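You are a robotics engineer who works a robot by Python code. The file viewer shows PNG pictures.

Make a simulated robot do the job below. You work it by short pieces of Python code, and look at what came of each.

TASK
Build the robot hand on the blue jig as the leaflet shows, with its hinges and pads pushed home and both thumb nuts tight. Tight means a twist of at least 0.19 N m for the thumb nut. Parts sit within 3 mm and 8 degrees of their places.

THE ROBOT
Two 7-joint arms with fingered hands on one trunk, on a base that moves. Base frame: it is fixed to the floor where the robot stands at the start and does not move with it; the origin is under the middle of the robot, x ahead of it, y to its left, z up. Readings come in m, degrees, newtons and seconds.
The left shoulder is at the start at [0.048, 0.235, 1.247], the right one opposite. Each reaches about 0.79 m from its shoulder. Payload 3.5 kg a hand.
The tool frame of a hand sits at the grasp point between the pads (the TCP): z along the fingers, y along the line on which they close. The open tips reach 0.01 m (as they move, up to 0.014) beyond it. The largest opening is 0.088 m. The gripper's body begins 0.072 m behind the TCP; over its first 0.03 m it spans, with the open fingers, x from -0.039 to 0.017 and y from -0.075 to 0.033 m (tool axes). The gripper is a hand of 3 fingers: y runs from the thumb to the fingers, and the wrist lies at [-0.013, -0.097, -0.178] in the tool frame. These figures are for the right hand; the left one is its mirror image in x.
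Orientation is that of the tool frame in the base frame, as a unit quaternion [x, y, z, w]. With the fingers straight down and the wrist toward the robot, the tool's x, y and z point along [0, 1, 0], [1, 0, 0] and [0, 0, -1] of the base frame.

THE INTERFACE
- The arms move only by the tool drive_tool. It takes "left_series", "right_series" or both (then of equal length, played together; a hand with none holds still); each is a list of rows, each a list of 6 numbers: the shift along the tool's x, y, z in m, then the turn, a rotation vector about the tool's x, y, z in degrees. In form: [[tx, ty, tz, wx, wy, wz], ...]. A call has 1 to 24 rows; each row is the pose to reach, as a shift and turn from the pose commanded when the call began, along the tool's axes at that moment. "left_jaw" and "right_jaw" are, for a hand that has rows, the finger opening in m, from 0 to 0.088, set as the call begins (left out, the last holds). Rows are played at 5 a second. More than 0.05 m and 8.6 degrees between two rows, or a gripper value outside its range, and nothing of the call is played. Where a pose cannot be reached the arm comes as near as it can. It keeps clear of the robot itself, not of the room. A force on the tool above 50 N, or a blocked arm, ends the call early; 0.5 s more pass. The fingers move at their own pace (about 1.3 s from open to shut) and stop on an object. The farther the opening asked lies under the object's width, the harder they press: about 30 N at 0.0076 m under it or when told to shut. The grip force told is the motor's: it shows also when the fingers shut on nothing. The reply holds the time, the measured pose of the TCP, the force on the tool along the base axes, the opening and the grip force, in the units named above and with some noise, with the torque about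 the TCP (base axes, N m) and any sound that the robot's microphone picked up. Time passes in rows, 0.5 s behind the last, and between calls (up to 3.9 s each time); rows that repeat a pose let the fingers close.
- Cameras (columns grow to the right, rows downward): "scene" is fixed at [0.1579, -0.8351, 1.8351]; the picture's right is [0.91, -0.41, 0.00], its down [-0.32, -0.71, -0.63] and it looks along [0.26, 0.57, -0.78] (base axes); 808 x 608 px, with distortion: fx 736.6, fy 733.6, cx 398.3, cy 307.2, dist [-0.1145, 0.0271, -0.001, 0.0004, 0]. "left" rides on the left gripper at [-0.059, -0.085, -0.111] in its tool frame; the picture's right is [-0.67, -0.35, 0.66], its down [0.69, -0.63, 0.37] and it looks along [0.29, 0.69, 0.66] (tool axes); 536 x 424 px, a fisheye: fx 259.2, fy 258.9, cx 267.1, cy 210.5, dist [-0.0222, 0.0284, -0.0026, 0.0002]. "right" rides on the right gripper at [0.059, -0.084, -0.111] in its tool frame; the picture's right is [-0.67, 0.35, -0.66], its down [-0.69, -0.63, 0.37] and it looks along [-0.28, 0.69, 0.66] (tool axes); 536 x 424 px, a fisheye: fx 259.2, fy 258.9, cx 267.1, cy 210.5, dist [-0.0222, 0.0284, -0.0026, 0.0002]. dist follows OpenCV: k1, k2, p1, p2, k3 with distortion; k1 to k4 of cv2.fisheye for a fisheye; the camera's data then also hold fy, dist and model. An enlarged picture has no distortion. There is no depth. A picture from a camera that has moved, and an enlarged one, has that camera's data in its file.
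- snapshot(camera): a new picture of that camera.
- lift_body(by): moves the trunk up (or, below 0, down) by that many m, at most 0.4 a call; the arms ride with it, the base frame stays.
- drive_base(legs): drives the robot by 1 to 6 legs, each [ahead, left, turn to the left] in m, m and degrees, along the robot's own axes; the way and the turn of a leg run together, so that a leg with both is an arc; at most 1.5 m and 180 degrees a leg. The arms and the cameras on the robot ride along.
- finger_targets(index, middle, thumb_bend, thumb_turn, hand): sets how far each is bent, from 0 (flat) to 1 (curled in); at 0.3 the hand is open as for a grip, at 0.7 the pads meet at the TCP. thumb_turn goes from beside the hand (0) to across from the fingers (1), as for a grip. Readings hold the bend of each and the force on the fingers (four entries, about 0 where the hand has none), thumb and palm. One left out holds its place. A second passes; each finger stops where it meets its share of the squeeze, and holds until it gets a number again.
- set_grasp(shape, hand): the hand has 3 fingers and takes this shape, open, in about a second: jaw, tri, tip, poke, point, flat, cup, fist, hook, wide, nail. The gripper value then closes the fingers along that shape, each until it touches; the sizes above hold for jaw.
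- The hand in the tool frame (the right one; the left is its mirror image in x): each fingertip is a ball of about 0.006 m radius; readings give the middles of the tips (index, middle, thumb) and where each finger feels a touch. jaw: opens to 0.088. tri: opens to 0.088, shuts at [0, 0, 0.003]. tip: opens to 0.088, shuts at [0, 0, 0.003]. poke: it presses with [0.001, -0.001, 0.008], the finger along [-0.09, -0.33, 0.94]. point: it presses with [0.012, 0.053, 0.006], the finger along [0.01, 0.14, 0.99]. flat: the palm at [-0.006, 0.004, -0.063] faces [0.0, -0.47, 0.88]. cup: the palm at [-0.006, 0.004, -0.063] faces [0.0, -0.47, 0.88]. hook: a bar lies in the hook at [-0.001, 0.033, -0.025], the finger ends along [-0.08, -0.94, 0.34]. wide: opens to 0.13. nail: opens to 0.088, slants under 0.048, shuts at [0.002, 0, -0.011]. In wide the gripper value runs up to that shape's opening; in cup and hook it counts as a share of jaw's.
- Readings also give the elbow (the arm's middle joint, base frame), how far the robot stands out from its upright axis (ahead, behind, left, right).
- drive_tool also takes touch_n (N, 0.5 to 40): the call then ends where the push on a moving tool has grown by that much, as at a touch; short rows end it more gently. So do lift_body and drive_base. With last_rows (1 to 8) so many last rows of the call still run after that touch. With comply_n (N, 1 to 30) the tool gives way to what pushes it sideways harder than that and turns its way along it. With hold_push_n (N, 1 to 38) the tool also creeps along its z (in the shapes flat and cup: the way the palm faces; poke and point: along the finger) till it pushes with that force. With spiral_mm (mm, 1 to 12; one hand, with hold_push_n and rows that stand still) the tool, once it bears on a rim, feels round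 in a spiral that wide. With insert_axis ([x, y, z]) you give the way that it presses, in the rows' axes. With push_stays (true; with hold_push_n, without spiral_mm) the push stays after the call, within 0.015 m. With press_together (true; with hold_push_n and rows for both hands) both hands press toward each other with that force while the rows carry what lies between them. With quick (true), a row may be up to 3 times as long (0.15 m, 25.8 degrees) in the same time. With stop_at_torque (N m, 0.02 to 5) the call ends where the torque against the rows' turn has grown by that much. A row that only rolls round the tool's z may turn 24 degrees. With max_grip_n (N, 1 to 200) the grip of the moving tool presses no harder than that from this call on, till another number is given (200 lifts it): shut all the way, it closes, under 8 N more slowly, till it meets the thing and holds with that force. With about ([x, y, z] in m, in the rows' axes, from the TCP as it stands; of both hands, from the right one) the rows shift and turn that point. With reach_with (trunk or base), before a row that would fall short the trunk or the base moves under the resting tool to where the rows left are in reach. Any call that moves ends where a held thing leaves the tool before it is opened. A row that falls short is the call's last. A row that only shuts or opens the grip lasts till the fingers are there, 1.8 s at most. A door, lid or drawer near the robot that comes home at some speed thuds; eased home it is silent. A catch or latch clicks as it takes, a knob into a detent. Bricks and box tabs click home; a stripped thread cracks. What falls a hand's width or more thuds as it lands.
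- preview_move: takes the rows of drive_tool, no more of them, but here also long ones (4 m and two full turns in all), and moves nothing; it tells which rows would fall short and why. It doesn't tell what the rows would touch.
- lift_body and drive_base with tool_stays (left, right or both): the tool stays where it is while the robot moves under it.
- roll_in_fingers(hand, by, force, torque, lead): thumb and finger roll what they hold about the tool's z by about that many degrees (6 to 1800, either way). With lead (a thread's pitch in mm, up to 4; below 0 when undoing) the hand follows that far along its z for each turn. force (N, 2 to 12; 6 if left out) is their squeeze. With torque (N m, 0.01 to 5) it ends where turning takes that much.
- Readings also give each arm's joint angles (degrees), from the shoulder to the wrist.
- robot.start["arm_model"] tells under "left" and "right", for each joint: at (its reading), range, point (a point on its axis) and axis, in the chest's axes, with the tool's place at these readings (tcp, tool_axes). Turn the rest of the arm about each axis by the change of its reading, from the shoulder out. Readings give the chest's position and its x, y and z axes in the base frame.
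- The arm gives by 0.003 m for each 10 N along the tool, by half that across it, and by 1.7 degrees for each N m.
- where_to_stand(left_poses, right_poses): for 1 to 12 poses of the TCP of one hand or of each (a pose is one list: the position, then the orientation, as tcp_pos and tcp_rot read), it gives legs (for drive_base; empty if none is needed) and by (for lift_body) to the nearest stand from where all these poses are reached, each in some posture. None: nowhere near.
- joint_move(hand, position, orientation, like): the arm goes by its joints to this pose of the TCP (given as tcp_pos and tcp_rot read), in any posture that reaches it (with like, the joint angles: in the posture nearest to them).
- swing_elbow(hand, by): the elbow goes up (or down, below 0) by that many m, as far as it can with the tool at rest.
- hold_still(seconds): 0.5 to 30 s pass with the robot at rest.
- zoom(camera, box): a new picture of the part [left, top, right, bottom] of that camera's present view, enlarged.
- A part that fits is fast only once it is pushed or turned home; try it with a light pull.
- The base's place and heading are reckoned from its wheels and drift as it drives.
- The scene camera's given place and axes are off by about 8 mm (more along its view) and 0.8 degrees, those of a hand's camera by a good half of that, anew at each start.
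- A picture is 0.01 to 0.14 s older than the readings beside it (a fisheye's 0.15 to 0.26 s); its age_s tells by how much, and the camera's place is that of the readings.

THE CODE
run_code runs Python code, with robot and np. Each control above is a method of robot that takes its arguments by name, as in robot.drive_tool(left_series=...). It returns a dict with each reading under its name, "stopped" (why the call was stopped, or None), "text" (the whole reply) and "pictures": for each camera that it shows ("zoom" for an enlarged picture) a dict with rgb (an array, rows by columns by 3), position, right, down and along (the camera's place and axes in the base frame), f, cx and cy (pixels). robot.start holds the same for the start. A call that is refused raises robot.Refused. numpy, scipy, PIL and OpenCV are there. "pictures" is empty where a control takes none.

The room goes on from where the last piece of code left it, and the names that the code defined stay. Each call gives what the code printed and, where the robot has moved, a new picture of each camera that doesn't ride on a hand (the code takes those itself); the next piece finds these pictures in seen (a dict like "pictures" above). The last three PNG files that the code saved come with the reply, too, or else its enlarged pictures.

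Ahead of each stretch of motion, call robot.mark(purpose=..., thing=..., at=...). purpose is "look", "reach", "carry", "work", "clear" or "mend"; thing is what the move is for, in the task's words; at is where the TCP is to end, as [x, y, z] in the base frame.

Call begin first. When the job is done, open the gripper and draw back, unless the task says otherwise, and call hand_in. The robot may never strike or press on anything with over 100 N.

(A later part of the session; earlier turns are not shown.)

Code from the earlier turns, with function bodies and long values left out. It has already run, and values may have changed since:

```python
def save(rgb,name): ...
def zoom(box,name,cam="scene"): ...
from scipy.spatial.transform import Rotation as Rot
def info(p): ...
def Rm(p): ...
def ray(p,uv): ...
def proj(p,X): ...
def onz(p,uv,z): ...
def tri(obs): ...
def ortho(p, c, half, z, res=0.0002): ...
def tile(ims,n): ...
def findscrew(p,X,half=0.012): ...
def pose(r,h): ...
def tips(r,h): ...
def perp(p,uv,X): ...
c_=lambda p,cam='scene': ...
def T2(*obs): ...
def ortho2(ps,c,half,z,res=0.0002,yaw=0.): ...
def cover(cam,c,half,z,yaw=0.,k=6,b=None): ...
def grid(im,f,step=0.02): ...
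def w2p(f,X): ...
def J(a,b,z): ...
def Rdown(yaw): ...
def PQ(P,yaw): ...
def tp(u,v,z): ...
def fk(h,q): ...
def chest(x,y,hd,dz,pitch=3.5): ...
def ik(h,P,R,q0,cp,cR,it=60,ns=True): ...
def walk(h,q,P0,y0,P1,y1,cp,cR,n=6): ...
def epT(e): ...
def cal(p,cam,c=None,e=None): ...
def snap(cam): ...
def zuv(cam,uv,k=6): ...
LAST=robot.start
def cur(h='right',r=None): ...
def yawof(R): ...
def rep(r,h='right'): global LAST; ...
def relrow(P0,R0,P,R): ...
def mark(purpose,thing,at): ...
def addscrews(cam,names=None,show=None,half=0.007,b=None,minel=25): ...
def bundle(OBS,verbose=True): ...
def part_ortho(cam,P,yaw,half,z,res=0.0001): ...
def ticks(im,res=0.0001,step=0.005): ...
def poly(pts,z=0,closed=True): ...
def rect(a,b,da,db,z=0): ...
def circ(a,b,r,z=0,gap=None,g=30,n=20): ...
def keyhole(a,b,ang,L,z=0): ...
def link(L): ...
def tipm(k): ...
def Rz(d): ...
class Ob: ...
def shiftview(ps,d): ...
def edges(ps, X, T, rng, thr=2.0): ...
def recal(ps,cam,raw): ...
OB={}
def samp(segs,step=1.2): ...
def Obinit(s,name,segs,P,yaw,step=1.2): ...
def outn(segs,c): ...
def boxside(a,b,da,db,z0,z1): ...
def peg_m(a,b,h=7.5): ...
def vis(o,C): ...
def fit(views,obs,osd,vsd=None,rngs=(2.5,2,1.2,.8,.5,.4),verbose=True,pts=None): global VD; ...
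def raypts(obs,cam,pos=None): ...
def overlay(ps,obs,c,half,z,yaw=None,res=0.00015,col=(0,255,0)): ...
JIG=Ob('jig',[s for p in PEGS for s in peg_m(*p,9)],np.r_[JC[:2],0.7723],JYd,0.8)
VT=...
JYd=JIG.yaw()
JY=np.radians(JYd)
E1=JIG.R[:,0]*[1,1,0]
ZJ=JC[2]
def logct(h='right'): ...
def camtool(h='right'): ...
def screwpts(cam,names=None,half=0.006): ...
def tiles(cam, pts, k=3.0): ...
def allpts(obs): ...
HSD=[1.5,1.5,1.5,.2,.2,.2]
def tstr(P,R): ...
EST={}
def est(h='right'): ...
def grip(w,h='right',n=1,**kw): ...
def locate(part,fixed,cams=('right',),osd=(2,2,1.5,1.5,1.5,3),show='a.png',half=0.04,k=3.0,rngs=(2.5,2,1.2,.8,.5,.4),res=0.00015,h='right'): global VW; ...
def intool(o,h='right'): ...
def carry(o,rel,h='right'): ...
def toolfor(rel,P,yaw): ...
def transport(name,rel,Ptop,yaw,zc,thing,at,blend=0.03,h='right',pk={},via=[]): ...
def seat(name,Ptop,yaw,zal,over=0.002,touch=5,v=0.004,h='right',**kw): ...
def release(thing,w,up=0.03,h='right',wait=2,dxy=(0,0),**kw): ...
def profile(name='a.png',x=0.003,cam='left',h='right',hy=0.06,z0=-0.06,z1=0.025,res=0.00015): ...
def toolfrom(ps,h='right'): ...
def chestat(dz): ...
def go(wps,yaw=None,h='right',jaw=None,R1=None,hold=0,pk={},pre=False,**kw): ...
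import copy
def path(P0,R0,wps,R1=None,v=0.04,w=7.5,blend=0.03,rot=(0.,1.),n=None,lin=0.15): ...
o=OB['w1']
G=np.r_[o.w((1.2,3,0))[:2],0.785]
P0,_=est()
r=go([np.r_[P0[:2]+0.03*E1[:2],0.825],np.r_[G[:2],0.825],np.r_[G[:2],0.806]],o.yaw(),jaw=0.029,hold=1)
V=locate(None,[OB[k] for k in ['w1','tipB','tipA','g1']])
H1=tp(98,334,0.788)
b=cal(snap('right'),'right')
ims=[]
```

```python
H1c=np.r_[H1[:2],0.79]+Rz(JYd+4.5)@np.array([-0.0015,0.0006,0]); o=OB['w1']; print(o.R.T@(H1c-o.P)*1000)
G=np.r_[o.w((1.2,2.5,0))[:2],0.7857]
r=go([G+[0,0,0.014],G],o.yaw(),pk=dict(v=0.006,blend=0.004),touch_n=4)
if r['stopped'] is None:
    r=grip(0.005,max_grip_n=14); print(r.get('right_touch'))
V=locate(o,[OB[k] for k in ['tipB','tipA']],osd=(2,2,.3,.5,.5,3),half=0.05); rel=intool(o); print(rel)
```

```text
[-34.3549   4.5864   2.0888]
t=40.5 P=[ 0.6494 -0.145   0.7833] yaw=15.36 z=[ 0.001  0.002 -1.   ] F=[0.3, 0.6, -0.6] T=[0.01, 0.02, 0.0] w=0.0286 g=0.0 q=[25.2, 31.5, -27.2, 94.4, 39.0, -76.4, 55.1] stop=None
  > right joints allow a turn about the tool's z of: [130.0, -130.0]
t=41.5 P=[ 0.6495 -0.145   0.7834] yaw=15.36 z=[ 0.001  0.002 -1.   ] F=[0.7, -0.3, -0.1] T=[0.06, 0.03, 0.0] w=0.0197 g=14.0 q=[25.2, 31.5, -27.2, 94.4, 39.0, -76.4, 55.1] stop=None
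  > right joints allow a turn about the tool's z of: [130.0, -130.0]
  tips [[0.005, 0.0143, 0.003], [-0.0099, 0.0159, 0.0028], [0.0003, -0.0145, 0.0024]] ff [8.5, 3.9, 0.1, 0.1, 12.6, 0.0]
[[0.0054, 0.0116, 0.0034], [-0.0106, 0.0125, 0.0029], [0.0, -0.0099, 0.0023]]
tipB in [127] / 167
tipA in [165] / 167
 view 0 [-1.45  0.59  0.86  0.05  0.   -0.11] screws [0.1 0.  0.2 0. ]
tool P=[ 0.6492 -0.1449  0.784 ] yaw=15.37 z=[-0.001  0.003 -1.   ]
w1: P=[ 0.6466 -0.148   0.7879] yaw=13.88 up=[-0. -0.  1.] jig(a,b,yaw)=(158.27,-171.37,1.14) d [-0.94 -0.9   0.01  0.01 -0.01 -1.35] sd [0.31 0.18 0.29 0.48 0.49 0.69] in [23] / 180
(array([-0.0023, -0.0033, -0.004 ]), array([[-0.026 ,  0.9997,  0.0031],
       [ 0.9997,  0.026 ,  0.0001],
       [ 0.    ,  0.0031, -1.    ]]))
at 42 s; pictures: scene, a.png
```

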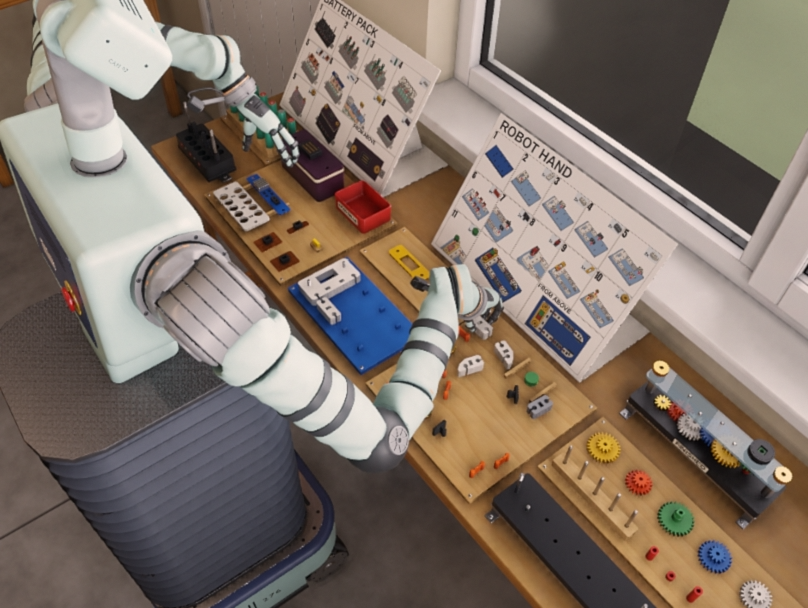

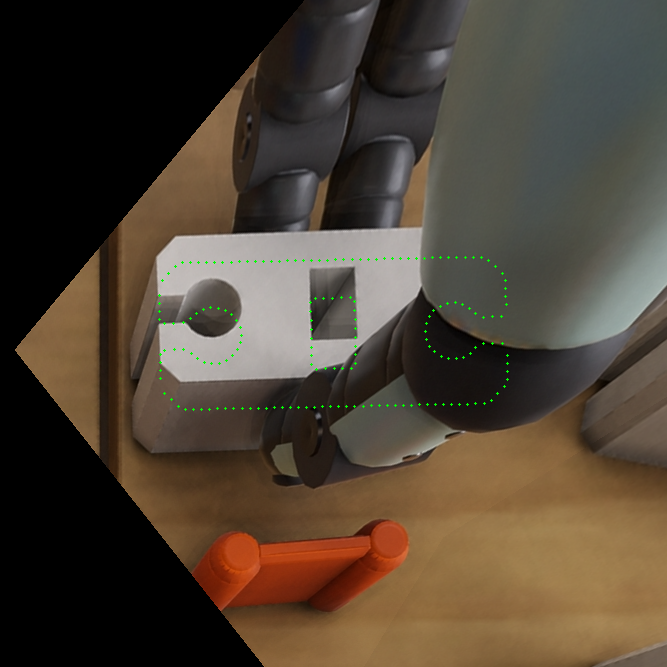

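```python
def score(views,o):
    s=0
    for ps in views:
        X=o.P+o.X@o.R.T; N,W=edges(ps,X,o.T@o.R.T,0.4); C=ps[0]['position']; s+=(W*vis(o,C)*(np.abs(((X-C)*N).sum(1))<0.0002)).sum()
    return s
def mfit(views,o,osd,rngs=(2.5,2,1.2,.8,.5,.4),d=2.5):
    best=None
    for da,db in [(0,0),(d,0),(-d,0),(0,d),(0,-d)]:
        c=copy.copy(o); c.P=o.w((da,db,0)); fit(views,[c],[osd],rngs=rngs,verbose=False); s=score(views,c)
        if best is None or s>best[0]*1.03: best=(s,c)
    P0=o.P.copy(); o.P,o.R=best[1].P,best[1].R; fit(views,[o],[osd],rngs=(.8,.5,.4))
def locate(part,fixed,cams=('right',),osd=(2,2,1.5,1.5,1.5,3),show='a.png',half=0.04,k=3.0,rngs=(2.5,2,1.2,.8,.5,.4),res=0.00015,h='right',rel=None,d=2.5):
    parts=part if isinstance(part,list) else ([part] if part else []); views=[];pts=[]
    for c in cams: views.append(tiles(c,allpts(parts+fixed),k if c=='right' else 6)); pts.append(screwpts(c))
    vs=[[.3,.3,.3,.02,.02,.02] if c=='scene' else [2,2,2,.2,.2,.2] for c in cams]
    views=fit(views,fixed,[None]*len(fixed),vs,pts=pts,verbose=2,rngs=(3.5,2.5,2,1.2,.8,.5,.4))
    if h in cams: EST[h]=toolfrom(views[cams.index(h)],h); print('tool',tstr(*EST[h]))
    if rel is not None: carry(parts[0],rel,h)
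    for o in parts: mfit(views,o,osd,rngs,d)
    if parts and show: save(tile([overlay(v,parts+fixed,parts[0].P,half,parts[0].P[2],res=res) for v in views],len(views)),show)
    global VW; VW=views
    return views
def centre(o,y=0.0005):
    P,R=est(); o.P=o.P+R[:,1]*(y-R[:,1]@(o.P-P))*[1,1,0]
centre(o); o.R=Rz(15); mfit(V,o,(2,2,.3,.5,.5,3)); rel=intool(o); print(rel); save(overlay(V[0],[o],o.P,0.04,o.P[2]),'b.png')
def transport(name,rel,Ptop,yaw,zc,thing,at,blend=0.03,h='right',pk={},via=[],hold=1):
    Pt,Rt=toolfor(rel,Ptop,yaw); P0,R0=est(h); mark('carry',thing,at)
    r=go([np.r_[P0[:2],zc]]+via+[np.r_[Pt[:2],zc],Pt],R1=Rt,h=h,hold=hold,pk=dict(dict(rot=(0.2,0.85),blend=blend),**pk)); carry(OB[name],rel,h); return r
r=transport('w1',rel,J(42,20,0.809),JYd,0.826,'white finger link',J(42,20,ZJ+0.013),blend=0.02)
logct(); V=locate(o,[JIG,OB['palm'],OB['w2']],cams=('right','left','scene'),rel=rel); print(intool(o))
```

```text
w1: P=[ 0.6509 -0.1468  0.788 ] yaw=14.56 up=[0.001 0.003 1.   ] jig(a,b,yaw)=(162.66,-171.19,1.83) d [-0.03  0.01  0.04 -0.1   0.02 -0.07] sd [0.25 0.12 0.27 0.43 0.38 0.47] in [114] / 180
(array([-0.0023,  0.0011, -0.0041]), array([[-0.0141,  0.9999,  0.0061],
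       [ 0.9999,  0.0141,  0.0022],
       [ 0.0021,  0.0062, -1.    ]]))
t=44.1 P=[0.489  0.0145 0.8014] yaw=13.07 z=[ 0.  0. -1.] F=[0.3, 0.3, -0.2] T=[0.0, 0.0, 0.04] w=0.0197 g=14.4 q=[23.8, 13.0, -48.8, 108.6, 26.0, -107.6, 90.2] stop=None
  > right joints allow a turn about the tool's z of: [30.0, -310.0]
cam in tool [  59.9774  -85.2024 -109.9   ] [-0.2847  0.6936  0.6617]
jig in [117, 72, 158] / 1056
palm in [427, 404, 49] / 431
w2 in [160, 168, 4] / 180
 view 0 [-0.5  -0.11  1.69  0.04 -0.08 -0.09] screws [0.1 0.3 0.1 0.  0.2 0.1 1.7]
 view 1 [ 0.1   0.32  0.87 -0.09 -0.08 -0.01] screws [0.1 0.1 0.  0.2 0.4 0.3 3.5 0.  0. ]
 view 2 [-0.06  0.07 -0.01 -0.   -0.   -0.  ] screws [0.1 0.1 0.1 0.1 3.6 0.  0.1 0.  0.1 0.1 0.1 0.1 0.1 0.1 0.1]
tool P=[0.4894 0.0149 0.8025] yaw=13.06 z=[-0. -0. -1.]
w1: P=[0.4897 0.0134 0.8072] yaw=13.28 up=[0.007 0.009 1.   ] jig(a,b,yaw)=(40.70,20.63,0.55) d [-0.01  0.    0.01 -0.01  0.04  0.01] sd [0.06 0.06 0.07 0.21 0.34 0.17] in [118, 166, 131] / 180
(array([-0.0016, -0.0001, -0.0046]), array([[ 0.0039,  1.    ,  0.0065],
       [ 1.    , -0.0039,  0.0089],
       [ 0.0089,  0.0065, -0.9999]]))
at 44 s; pictures: scene, b.png, a.png
```

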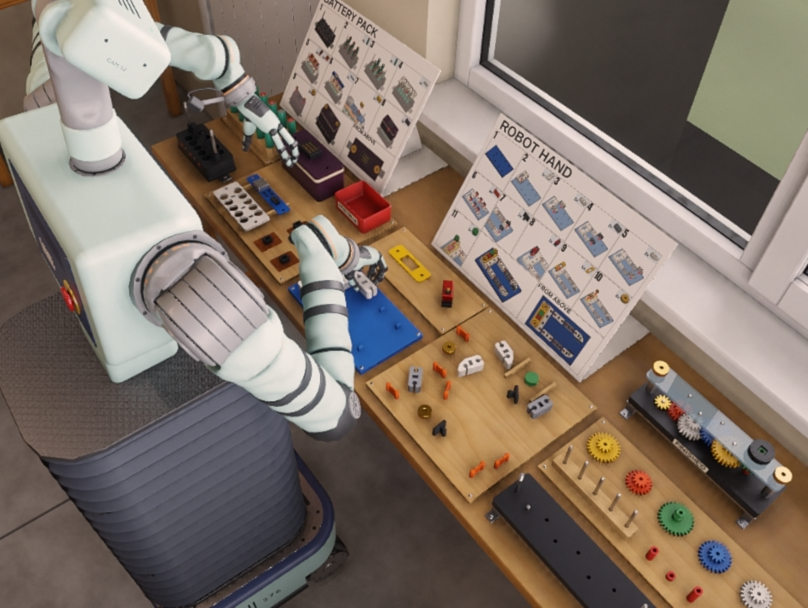

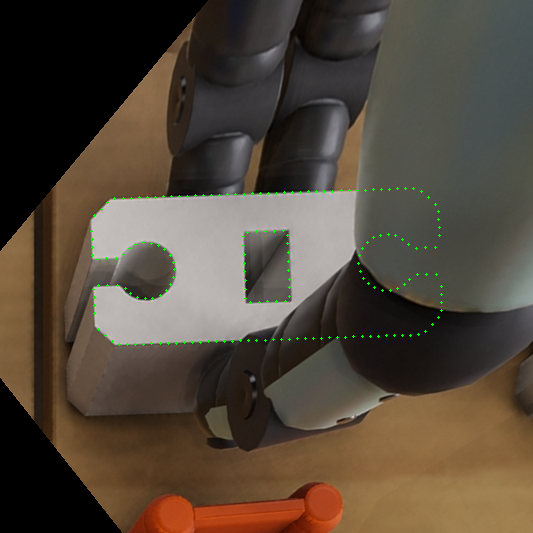

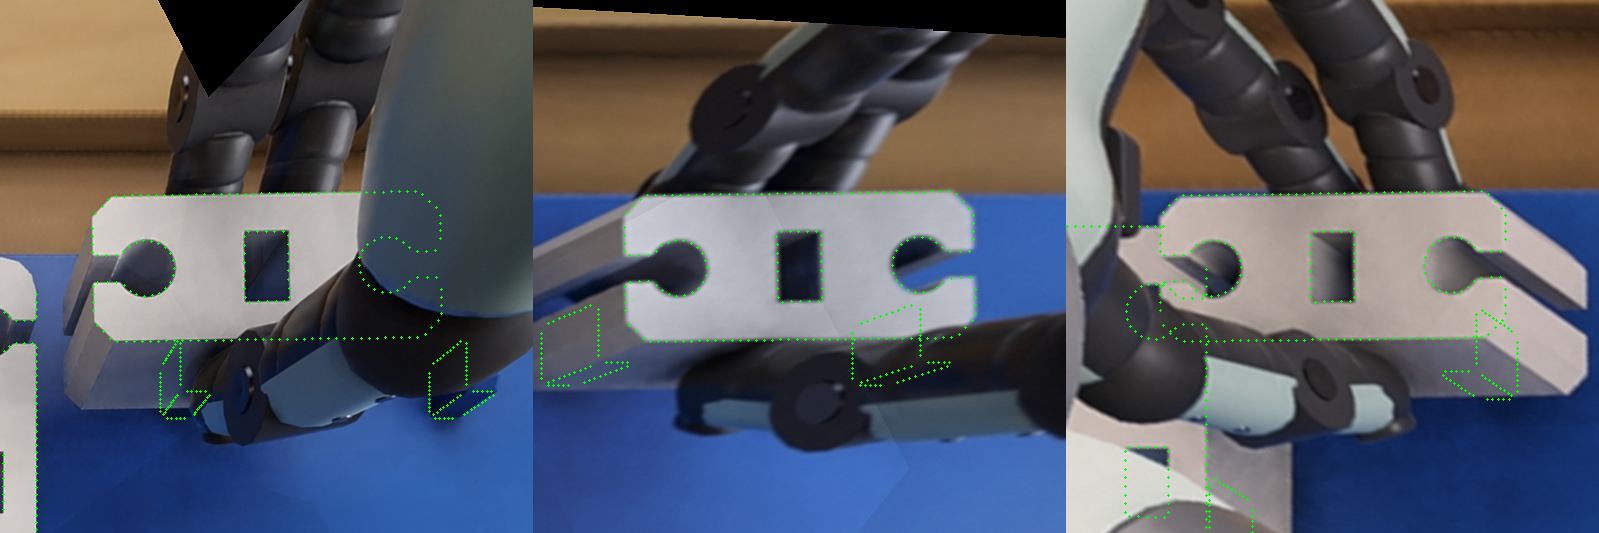

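```python
r=seat('w1',J(41.9,19.9,ZJ+0.018),JYd,0.804,touch=9,over=0.001)
V=locate(OB['w1'],[JIG,OB['palm'],OB['w2']],cams=('right','left','scene'),d=1)
assert abs(OB['w1'].P[2]-ZJ-0.018)<0.0012
r=release('white finger link',0.036,0.024)
def reach(thing,G,yaw,jaw,zc=0.825,zh=0.805,via=[],blend=0.02):
    mark('reach',thing,G); P0,_=est(); d=np.r_[(G-P0)[:2],0]; d/=np.linalg.norm(d)
    first=[np.r_[(P0+d*0.03)[:2],zc]] if P0[2]<zc-0.005 else []
    r=go(first+via+[np.r_[G[:2],zc],np.r_[G[:2],zh]],yaw,jaw=jaw,hold=1,pk=dict(blend=blend,rot=(0,0.85))); return r
o=OB['g1']; G=np.r_[o.w((-0.5,1,0))[:2],0.783]
r=reach('grey finger link',G,o.yaw(),0.036)
logct(); V=locate(None,[OB[k] for k in ['g1','tipB','tipA','g2']])
def check(names,fixed):
    obs=[OB[n] for n in names]; fx=[JIG]+[OB[n] for n in fixed]
    return fit([tiles(c,allpts(obs+fx),6) for c in ['scene','left']],obs+fx,[(1,1,1,1,1,1)]*len(obs)+[None]*len(fx),[[.3,.3,.3,.02,.02,.02],HSD],pts=[screwpts('scene'),screwpts('left')])
check(['w1'],['palm','w2']);
```

```text
t=45.6 P=[0.4891 0.0153 0.7853] yaw=12.84 z=[ 0.013  0.01  -1.   ] F=[-0.3, 0.4, 0.9] T=[0.02, -0.01, -0.03] w=0.0197 g=13.5 q=[23.4, 14.2, -50.4, 106.5, 23.0, -103.0, 90.8] stop=None
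  > right joints allow a turn about the tool's z of: [30.0, -310.0]
planned tool [0.4907 0.0145 0.7862]
jig in [124, 90, 155] / 1056
palm in [422, 412, 33] / 431
w2 in [163, 175, 6] / 180
 view 0 [-1.12 -0.33  1.47  0.    0.01 -0.09] screws [0.  0.6 0.1 0.1 0.3 0.1]
 view 1 [-0.02  0.32  0.73 -0.1  -0.08 -0.  ] screws [0.1 0.2 4.1 0.1 0.1 0.4 0.3 0.  0. ]
 view 2 [-0.06  0.06 -0.03 -0.   -0.   -0.  ] screws [0.1 0.2 0.1 0.1 0.  0.1 0.  0.  0.1 0.1 0.1 0.1 0.1 0.1 0. ]
tool P=[0.4912 0.0141 0.7859] yaw=12.71 z=[ 0.012  0.01  -1.   ]
w1: P=[0.4913 0.0127 0.791 ] yaw=12.93 up=[0.002 0.002 1.   ] jig(a,b,yaw)=(42.12,19.59,0.20) d [ 0.   -0.    0.   -0.02  0.05 -0.01] sd [0.06 0.06 0.08 0.23 0.33 0.17] in [116, 168, 145] / 180
t=47.7 P=[0.4898 0.0137 0.8074] yaw=12.68 z=[ 0.013  0.007 -1.   ] F=[0.9, -0.1, 0.0] T=[0.0, 0.02, 0.02] w=0.0364 g=0.0 q=[23.0, 12.6, -47.9, 109.9, 25.3, -108.2, 89.7] stop=None
  > right joints allow a turn about the tool's z of: [30.0, -310.0]
t=49.9 P=[ 0.4945 -0.2041  0.8064] yaw=-29.91 z=[-0.004 -0.    -1.   ] F=[-0.6, 0.6, 0.1] T=[0.0, -0.04, -0.01] w=0.0364 g=0.1 q=[0.4, 17.3, -23.2, 125.5, 22.4, -123.7, 106.8] stop=None
  > right joints allow a turn about the tool's z of: [40.0, -340.0]
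cam in tool [  59.0622  -86.045  -109.3255] [-0.2871  0.6934  0.661 ]
g1 in [127] / 160
tipB in [167] / 167
tipA in [163] / 167
g2 in [137] / 160
 view 0 [-0.17  0.41  1.31 -0.01 -0.06 -0.01] screws [4.1 0.3 0.1 0.1 0.2 0.1 0.2 0.2]
tool P=[ 0.494  -0.2044  0.8067] yaw=-30.05 z=[-0.004 -0.    -1.   ]
w1: P=[0.4908 0.013  0.7911] yaw=13.16 up=[0.001 0.004 1.   ] jig(a,b,yaw)=(41.72,20.02,0.43) d [-0.48  0.34  0.12 -0.08 -0.09  0.23] sd [0.13 0.18 0.19 0.26 0.43 0.19] in [26, 177] / 180
 view 0 [-0.06  0.03  0.02 -0.   -0.   -0.  ] screws [0.1 0.1 0.1 0.1 0.6 0.1 0.1 0.  0.1 0.1 0.1 0.1 0.1 0.1 0.1]
 view 1 [-0.1   0.31  0.5  -0.11 -0.06  0.  ] screws [0.1 0.  0.1 0.  0.2 0.5 3.8 0.3 0.1 0.1 0. ]
at 50 s; pictures: scene, a.png
```

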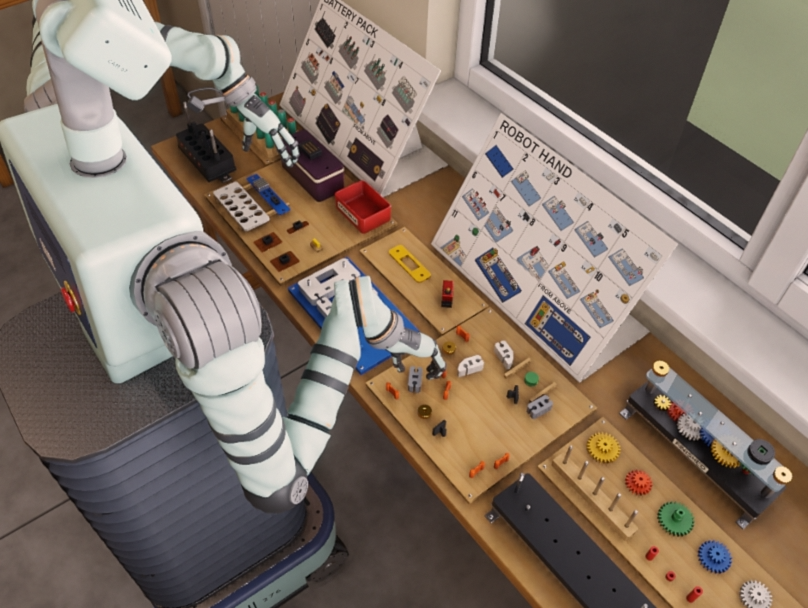

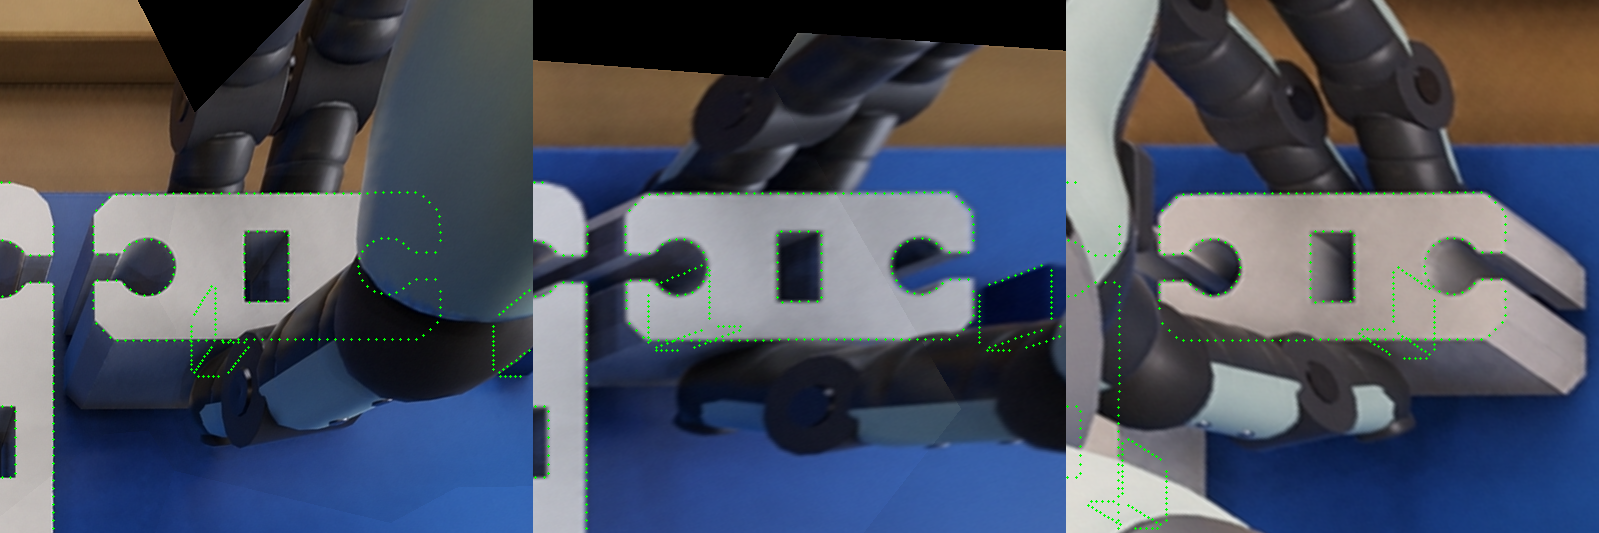

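```python
def pick(name,off,z,fixed,n=14,yaw=None,touch=None,y=0.0005,zmid=0.010,jaw=0.005,osd=(2,2,.3,.5,.5,3),**kw):
    o=OB[name]; G=np.r_[o.w(off)[:2],z]; k=dict(touch_n=touch) if touch else {}
    r=go([G+[0,0,zmid],G],o.yaw() if yaw is None else yaw,pk=dict(v=0.008,blend=0.005),**k)
    if r['stopped']: raise RuntimeError('stopped')
    r=grip(jaw,max_grip_n=n); print('  touch',r.get('right_touch'))
    if y is not None: centre(o,y)
    locate(o,[OB[k] for k in fixed],osd=osd,show='b.png',**kw); rel=intool(o); print(rel[0]*1000,yawof(est()[1])-o.yaw()); return rel
rel=pick('g1',(-1,1,0),0.7835,['tipB','tipA','g2'])
assert LAST['right_grip_force']>10 and 0.015<LAST['right_width']<0.023
r=transport('g1',rel,J(-42,-33,0.809),JYd,0.822,'grey finger link',J(-42,-33,ZJ+0.013),blend=0.02)
o=OB['g1']; logct(); V=locate(o,[JIG,OB['palm'],OB['w2'],OB['w1']],cams=('right','left','scene'),rel=rel); print(intool(o))
```

```text
t=51.0 P=[ 0.4926 -0.2032  0.7834] yaw=-30.58 z=[-0.004  0.002 -1.   ] F=[-0.4, 0.0, -0.1] T=[0.0, -0.01, 0.02] w=0.0364 g=0.1 q=[-0.3, 18.9, -25.2, 122.2, 19.6, -118.4, 108.1] stop=None
  > right joints allow a turn about the tool's z of: [40.0, -100.0]
t=52.3 P=[ 0.4925 -0.2032  0.7835] yaw=-30.58 z=[-0.004  0.002 -1.   ] F=[0.3, -0.2, 0.0] T=[-0.02, 0.0, -0.01] w=0.0174 g=13.7 q=[-0.4, 18.9, -25.2, 122.2, 19.6, -118.4, 108.1] stop=None
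  > right joints allow a turn about the tool's z of: [40.0, -100.0]
  tips [[0.0054, 0.0137, 0.0035], [-0.0087, 0.014, 0.0025], [-0.0001, -0.0156, 0.0018]] ff [8.6, 5.3, 0.1, 0.0, 13.8, 0.0]
  touch [[0.0054, 0.0103, 0.0028], [-0.0086, 0.0102, 0.0035], [0.0004, -0.0117, 0.0022]]
tipB in [167] / 167
tipA in [165] / 167
g2 in [114] / 160
 view 0 [ 0.46  1.92  1.03  0.02 -0.07 -0.06] screws [0.1 0.  0.1 0.1 0.1 0.1]
tool P=[ 0.4925 -0.2037  0.7841] yaw=-30.54 z=[-0.002  0.004 -1.   ]
g1: P=[ 0.4911 -0.2052  0.7878] yaw=-30.24 up=[ 0.007 -0.003  1.   ] jig(a,b,yaw)=(-6.10,-192.92,-42.97) d [ 0.01 -0.02 -0.02  0.07  0.19  0.02] sd [0.14 0.24 0.28 0.43 0.44 0.53] in [113] / 160
[-2.0414 -0.5141 -3.6964] -0.302779352375925
t=54.6 P=[ 0.42   -0.0546  0.8035] yaw=12.27 z=[ 0.005 -0.004 -1.   ] F=[0.5, -0.3, -0.5] T=[-0.01, -0.04, -0.03] w=0.0158 g=14.1 q=[9.4, 21.9, -51.6, 127.1, 21.3, -111.7, 92.2] stop=None
  > right joints allow a turn about the tool's z of: [40.0, -360.0]
cam in tool [  57.9086  -85.3961 -109.2942] [-0.2855  0.6961  0.6589]
jig in [69, 105, 164] / 1056
palm in [425, 423, 244] / 431
w2 in [174, 159, 32] / 180
w1 in [179, 175, 174] / 180
 view 0 [-1.97  1.1   3.22 -0.05 -0.1  -0.02] screws [4.2 4.6 0.2 0.  0.1]
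 view 1 [ 0.13  0.49  0.7  -0.11 -0.06  0.  ] screws [0.1 0.1 0.  0.  0.5 0.3 0.1 0. ]
 view 2 [-0.02  0.03  0.01  0.    0.   -0.  ] screws [0.  3.4 0.1 0.  0.7 0.  4.2 0.  0.  0.1 0.1 0.1 0.1 0.1 0.1 0. ]
tool P=[ 0.4198 -0.055   0.8062] yaw=12.36 z=[ 0.008 -0.006 -1.   ]
g1: P=[ 0.4191 -0.0595  0.8098] yaw=15.64 up=[0.013 0.003 1.   ] jig(a,b,yaw)=(-44.22,-34.95,2.91) d [ 0.   -0.01  0.   -0.    0.11  0.06] sd [0.06 0.09 0.07 0.27 0.45 0.25] in [59, 142, 28] / 160
(array([-0.0043, -0.0017, -0.0036]), array([[ 0.0574,  0.9983, -0.0074],
       [ 0.9982, -0.0572,  0.0199],
       [ 0.0195, -0.0085, -0.9998]]))
at 55 s; pictures: scene, b.png, a.png
```

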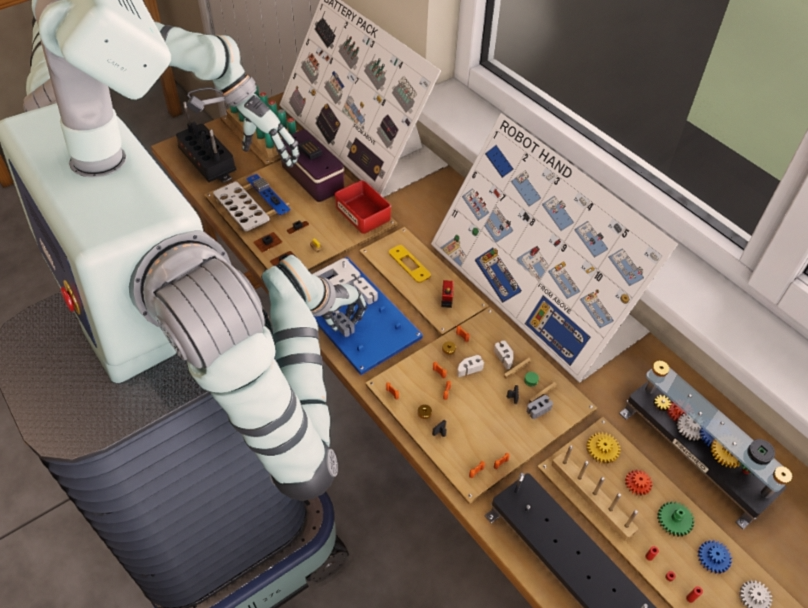

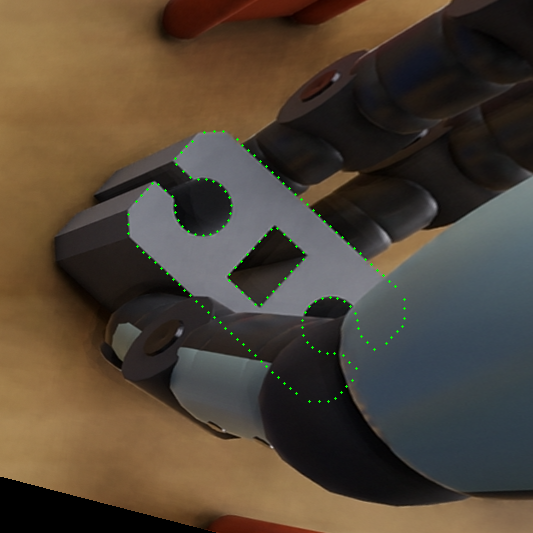

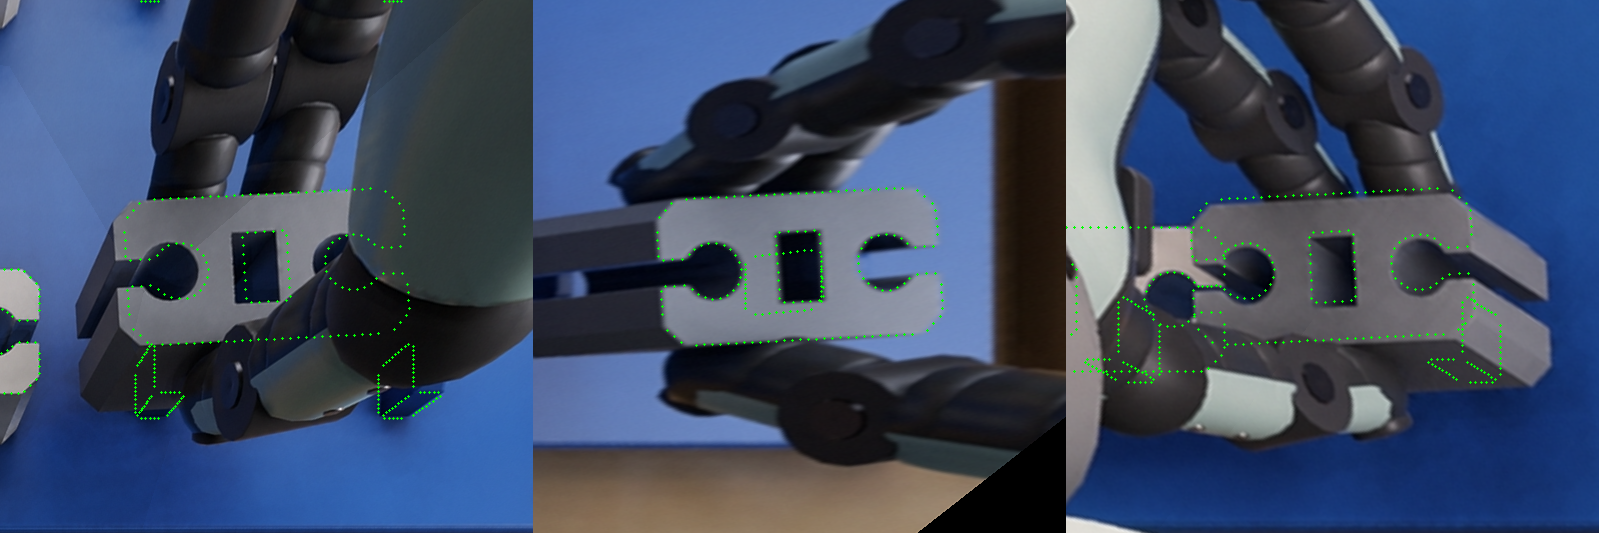

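```python
def singles(o,V,osd=(2,2,.02,1,1,3)):
    for i in range(len(V)):
        c=copy.copy(o); print(' ',i,end=' '); fit([V[i]],[c],[osd],rngs=(2.5,2,1.5,1.2,.8,.5,.4))
singles(o,V)
r=rep(robot.hold_still(seconds=0.5)); print(r['right_fingertips'],r['right_touch'],r['right_finger forces'])
V=locate(o,[JIG,OB['palm'],OB['w2'],OB['w1']],cams=('right','left','scene')); print(intool(o)); singles(o,V)
```

```text
0 g1: P=[ 0.4186 -0.0579  0.8098] yaw=15.73 up=[ 0.014 -0.     1.   ] jig(a,b,yaw)=(-44.30,-33.31,3.00) d [-0.44  1.59 -0.    0.21  0.07  0.09] sd [0.08 0.09 0.02 0.64 0.51 0.55] in [115] / 160
  1 g1: P=[ 0.4191 -0.0595  0.8098] yaw=15.73 up=[0.011 0.003 1.   ] jig(a,b,yaw)=(-44.22,-34.95,3.00) d [ 0.    0.01 -0.    0.02 -0.07  0.09] sd [0.06 0.11 0.02 0.3  0.59 0.3 ] in [144] / 160
  2 g1: P=[ 0.4183 -0.0598  0.8098] yaw=15.44 up=[0.014 0.001 1.   ] jig(a,b,yaw)=(-44.99,-35.01,2.71) d [-0.74 -0.22 -0.    0.15  0.08 -0.2 ] sd [0.06 0.11 0.02 0.53 0.63 0.35] in [120] / 160
t=55.1 P=[ 0.42   -0.0546  0.8036] yaw=12.27 z=[ 0.005 -0.004 -1.   ] F=[-0.3, 0.9, 0.5] T=[0.01, 0.02, 0.0] w=0.0164 g=13.4 q=[9.4, 21.9, -51.5, 127.1, 21.3, -111.7, 92.2] stop=None
[[0.0055, 0.0131, 0.0024], [-0.0088, 0.0144, 0.0036], [-0.0013, -0.0157, 0.0022]] [[0.0058, 0.0098, 0.0035], [-0.0089, 0.0113, 0.0022], [0.0003, -0.012, 0.0021]] [8.6, 5.5, 0.1, 0.0, 14.3, 0.0]
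jig in [81, 93, 155] / 1056
palm in [427, 424, 246] / 431
w2 in [175, 171, 32] / 180
w1 in [178, 178, 174] / 180
 view 0 [-1.37  1.01  1.43  0.07  0.07 -0.06] screws [0.1 4.3 3.7 0.2 0.  0.1 0.1 2.7 0.1]
 view 1 [-0.28  0.16  0.85 -0.09 -0.09  0.01] screws [0.1 0.1 0.2 0.  4.3 0.5 0.3 0.1 0. ]
 view 2 [-0.02  0.03 -0.02  0.    0.   -0.  ] screws [0.  3.5 0.1 0.  0.7 0.  0.  0.  0.1 0.1 0.  0.1 0.1 0.1 0.1]
tool P=[ 0.4201 -0.0549  0.8041] yaw=12.29 z=[ 0.005 -0.003 -1.   ]
g1: P=[ 0.4189 -0.0574  0.8081] yaw=14.21 up=[ 0.029 -0.003  1.   ] jig(a,b,yaw)=(-43.95,-32.85,1.47) d [ 0.    0.   -0.   -0.    0.11 -0.01] sd [0.05 0.06 0.07 0.26 0.4  0.21] in [113, 140, 120] / 160
(array([-0.0022, -0.0017, -0.0039]), array([[ 0.0336,  0.9994, -0.0126],
       [ 0.9989, -0.0332,  0.0317],
       [ 0.0313, -0.0136, -0.9994]]))
  0 g1: P=[ 0.4189 -0.0574  0.8081] yaw=14.50 up=[ 0.032 -0.003  0.999] jig(a,b,yaw)=(-43.88,-32.87,1.77) d [ 0.07 -0.   -0.    0.06  0.19  0.29] sd [0.09 0.09 0.02 0.63 0.51 0.58] in [115] / 160
  1 g1: P=[ 0.4187 -0.0573  0.8081] yaw=14.27 up=[0.028 0.    1.   ] jig(a,b,yaw)=(-44.05,-32.73,1.54) d [-0.13  0.1  -0.   -0.17 -0.09  0.07] sd [0.07 0.11 0.02 0.3  0.6  0.31] in [141] / 160
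  2 g1: P=[ 0.4189 -0.0574  0.8081] yaw=14.19 up=[ 0.029 -0.004  1.   ] jig(a,b,yaw)=(-43.94,-32.88,1.45) d [ 0.01 -0.02  0.    0.07  0.02 -0.02] sd [0.06 0.1  0.02 0.53 0.63 0.35] in [120] / 160
at 55 s; pictures: scene, a.png
```

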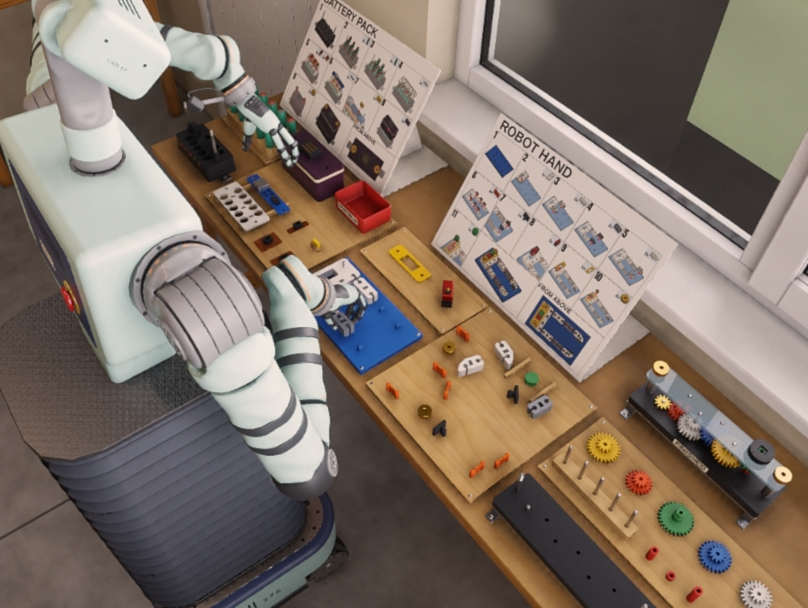

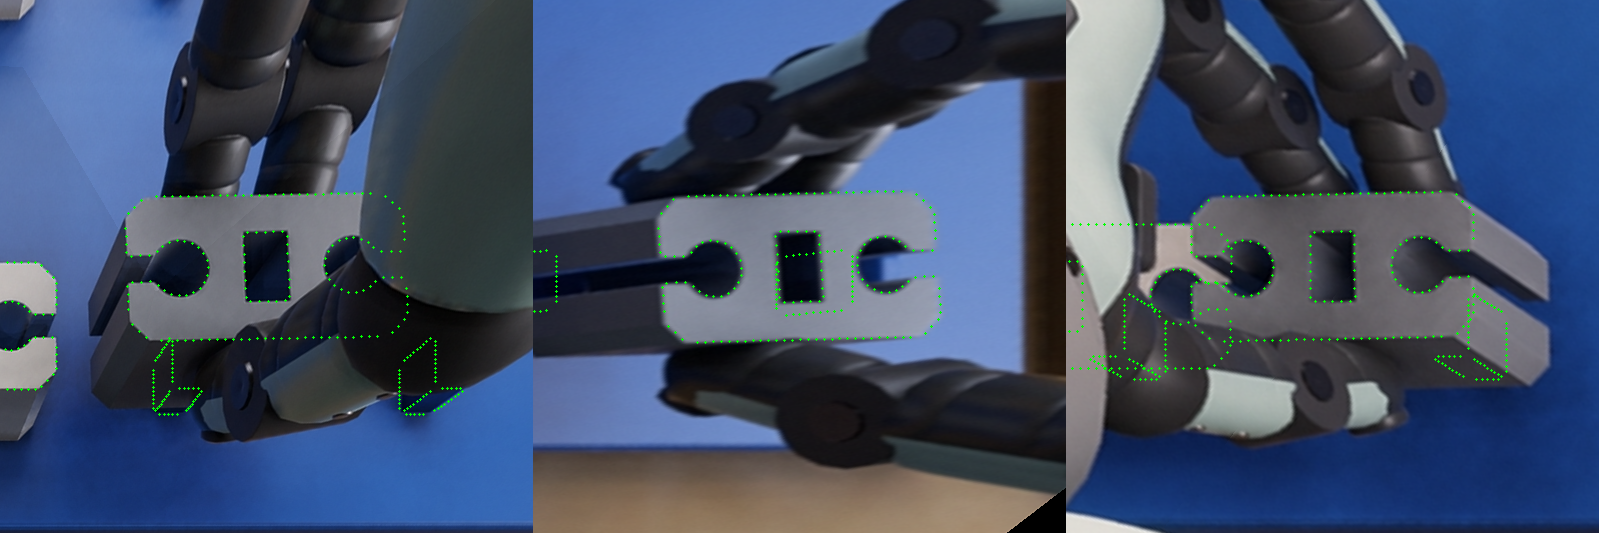

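```python
r=seat('g1',J(-41.8,-33,ZJ+0.018),JYd,0.8045,touch=9,over=0.001)
V=locate(OB['g1'],[JIG,OB['palm'],OB['w2'],OB['w1']],cams=('right','left','scene'),d=1)
# the rail next to the second grey link, from the first pictures
rail=Ob('rail',rect(0,0,59,5.5),tp(809,216,0.779),JYd); fit(VT[:2],[rail],[(3,3,3,.01,.01,.3)])
save(tile([overlay(v,[rail,OB['g2']],rail.P-0.02*E1,0.05,rail.P[2]) for v in VT[:2]],2),'b.png')
o=OB['g2']; print([ (o.R.T@(rail.w(p)-o.P)*1000).round(1) for p in [(29.5,-2.75,0),(-29.5,-2.75,0),(-29.5,2.75,0)]])
```

```text
t=56.6 P=[ 0.4231 -0.055   0.7858] yaw=10.97 z=[ 0.03  -0.001 -1.   ] F=[-0.9, -1.7, 0.7] T=[-0.03, -0.01, -0.01] w=0.0163 g=14.0 q=[9.4, 22.5, -53.6, 123.8, 16.6, -107.4, 93.9] stop=None
  > right joints allow a turn about the tool's z of: [40.0, -360.0]
planned tool [ 0.4224 -0.0547  0.7869]
jig in [60, 104, 167] / 1056
palm in [423, 414, 306] / 431
w2 in [173, 151, 15] / 180
w1 in [180, 174, 164] / 180
 view 0 [-0.64 -0.56  2.3   0.02 -0.09 -0.11] screws [0.1 0.  0.4 0.1]
 view 1 [ 0.17  0.42  0.61 -0.13 -0.06  0.01] screws [0.1 0.  0.  0.  0.4 0.3 0.1 0. ]
 view 2 [ 0.   -0.01  0.04  0.    0.01 -0.01] screws [0.  3.5 0.1 0.  0.7 0.  1.9 0.1 0.1 0.1 0.1 0.1 0.1 0.1 0.1 0. ]
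tool P=[ 0.4224 -0.0544  0.789 ] yaw=10.98 z=[ 0.032 -0.001 -0.999]
g1: P=[ 0.421  -0.0573  0.7929] yaw=11.90 up=[-0.011  0.039  0.999] jig(a,b,yaw)=(-41.89,-33.15,-0.84) d [-0.02  0.01  0.03 -0.17 -0.02 -0.1 ] sd [0.06 0.08 0.07 0.29 0.48 0.26] in [58, 151, 37] / 160
rail: P=[ 0.6833 -0.3181  0.7789] yaw=12.84 up=[-0.  0.  1.] jig(a,b,yaw)=(156.52,-345.45,0.10) d [ 0.72  0.61 -0.06 -0.   -0.    0.1 ] sd [0.23 0.06 0.09 0.01 0.01 0.13] in [75, 99] / 106
[array([ 22. , -54. ,  -9.1]), array([15.8,  4.7, -9.1]), array([21.3,  5.3, -9.1])]
at 57 s; pictures: scene, a.png, b.png
```

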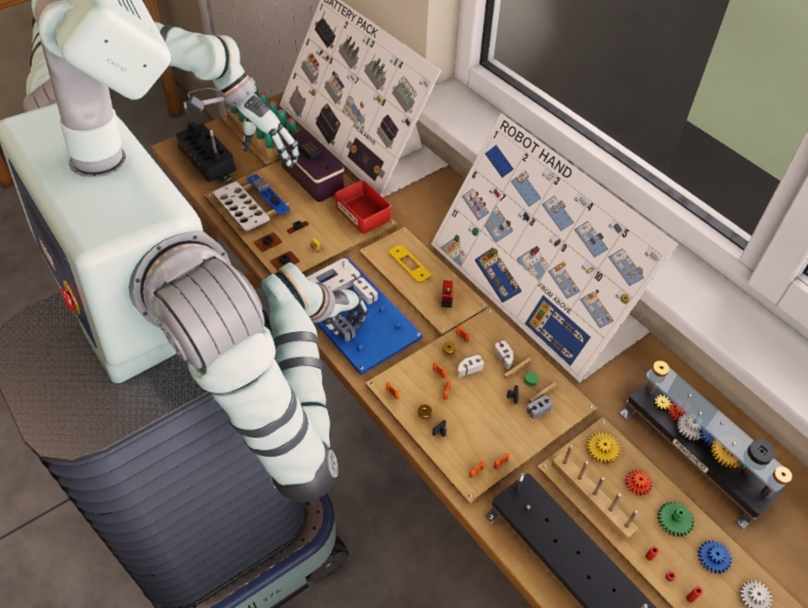

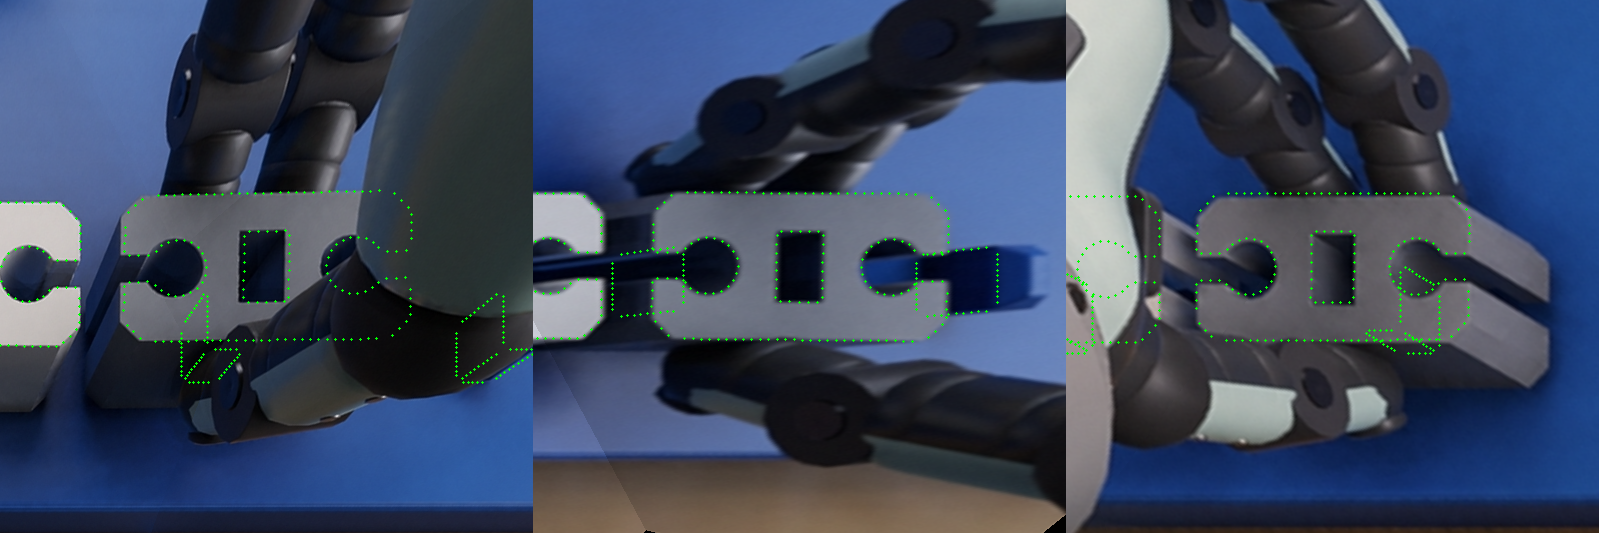

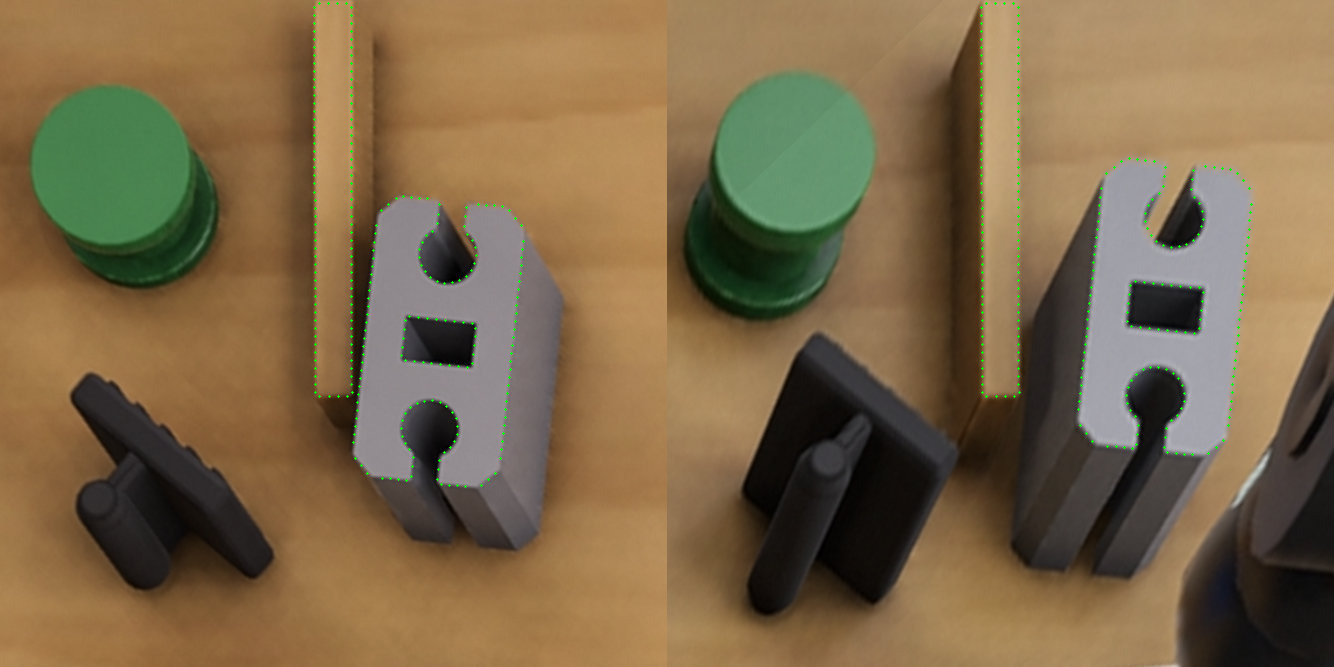

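```python
EST['right']=None
r=release('grey finger link',0.036,0.024)
o=OB['g2']; RG=Rdown(o.yaw())@Rot.from_euler('x',-6,degrees=True).as_matrix(); print(RG[:,1])
assert RG[2,1]>0
G=np.r_[o.w((0,1.5,0))[:2],0.7871]
def reach(thing,G,yaw,jaw,zc=0.825,zh=0.805,via=[],blend=0.02,R1=None,hold=2):
    mark('reach',thing,G); P0,_=est(); d=np.r_[((np.array(via[0]) if via else G)-P0)[:2],0]; d/=np.linalg.norm(d)
    first=[np.r_[(P0+d*0.03)[:2],zc]] if P0[2]<zc-0.005 else []
    return go(first+via+[np.r_[G[:2],zc],np.r_[G[:2],zh]],yaw,R1=R1,jaw=jaw,hold=hold,pk=dict(blend=blend,rot=(0,0.85)))
r=reach('grey finger link',G,None,0.032,R1=RG)
logct(); V=locate(None,[OB[k] for k in ['g2','tipB','tipA']]+[rail]); print(r['right_fingertips'])
check(['g1'],['palm','w2','w1']); save(snap('right')['rgb'],'a.png')
```

```text
t=58.9 P=[ 0.4223 -0.0535  0.8092] yaw=10.97 z=[ 0.03  -0.001 -1.   ] F=[0.5, -0.4, 0.2] T=[0.0, -0.02, -0.01] w=0.0355 g=0.0 q=[9.3, 20.9, -51.7, 127.4, 19.5, -112.8, 93.2] stop=None
  > right joints allow a turn about the tool's z of: [40.0, -340.0]
[-0.1173  0.9876  0.1045]
t=62.3 P=[ 0.6603 -0.3434  0.8058] yaw=96.99 z=[-0.008  0.104 -0.995] F=[-0.1, 0.3, 0.2] T=[0.02, 0.03, -0.02] w=0.0326 g=0.1 q=[43.8, 55.7, -42.8, 43.3, 147.2, -94.7, -77.8] stop=None
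  > right joints allow a turn about the tool's z of: [60.0, -20.0]
cam in tool [  59.6523  -84.5254 -112.0308] [-0.2844  0.6955  0.66  ]
g2 in [124] / 160
tipB in [163] / 167
tipA in [87] / 167
rail in [43] / 106
 view 0 [-1.46 -1.44 -1.09  0.22 -0.24 -0.19] screws [0.1 0.2 0.1 1.4 0. ]
tool P=[ 0.6592 -0.3429  0.8072] yaw=96.89 z=[-0.004  0.108 -0.994]
[[0.0046, 0.0204, 0.0034], [-0.0088, 0.0217, 0.0021], [0.0002, -0.0213, 0.0023]]
g1: P=[ 0.4205 -0.0591  0.7939] yaw=11.94 up=[-0.005  0.026  1.   ] jig(a,b,yaw)=(-42.72,-34.82,-0.80) d [-0.45 -1.81  0.97  0.74  0.36  0.04] sd [0.08 0.14 0.18 0.62 0.67 0.35] in [105, 15] / 160
 view 0 [-0.05  0.02  0.04 -0.   -0.   -0.  ] screws [0.  0.2 2.9 0.1 0.7 0.  0.1 0.1 0.1 0.1 0.  0.1 2.1 0.1]
 view 1 [-2.15 -0.24  1.48 -0.03 -0.04 -0.03] screws [0.1 0.1 0.1 0.  0.1 0.4 2.6 0.2 0.  0.1 0. ]
at 62 s; pictures: scene, a.png
```

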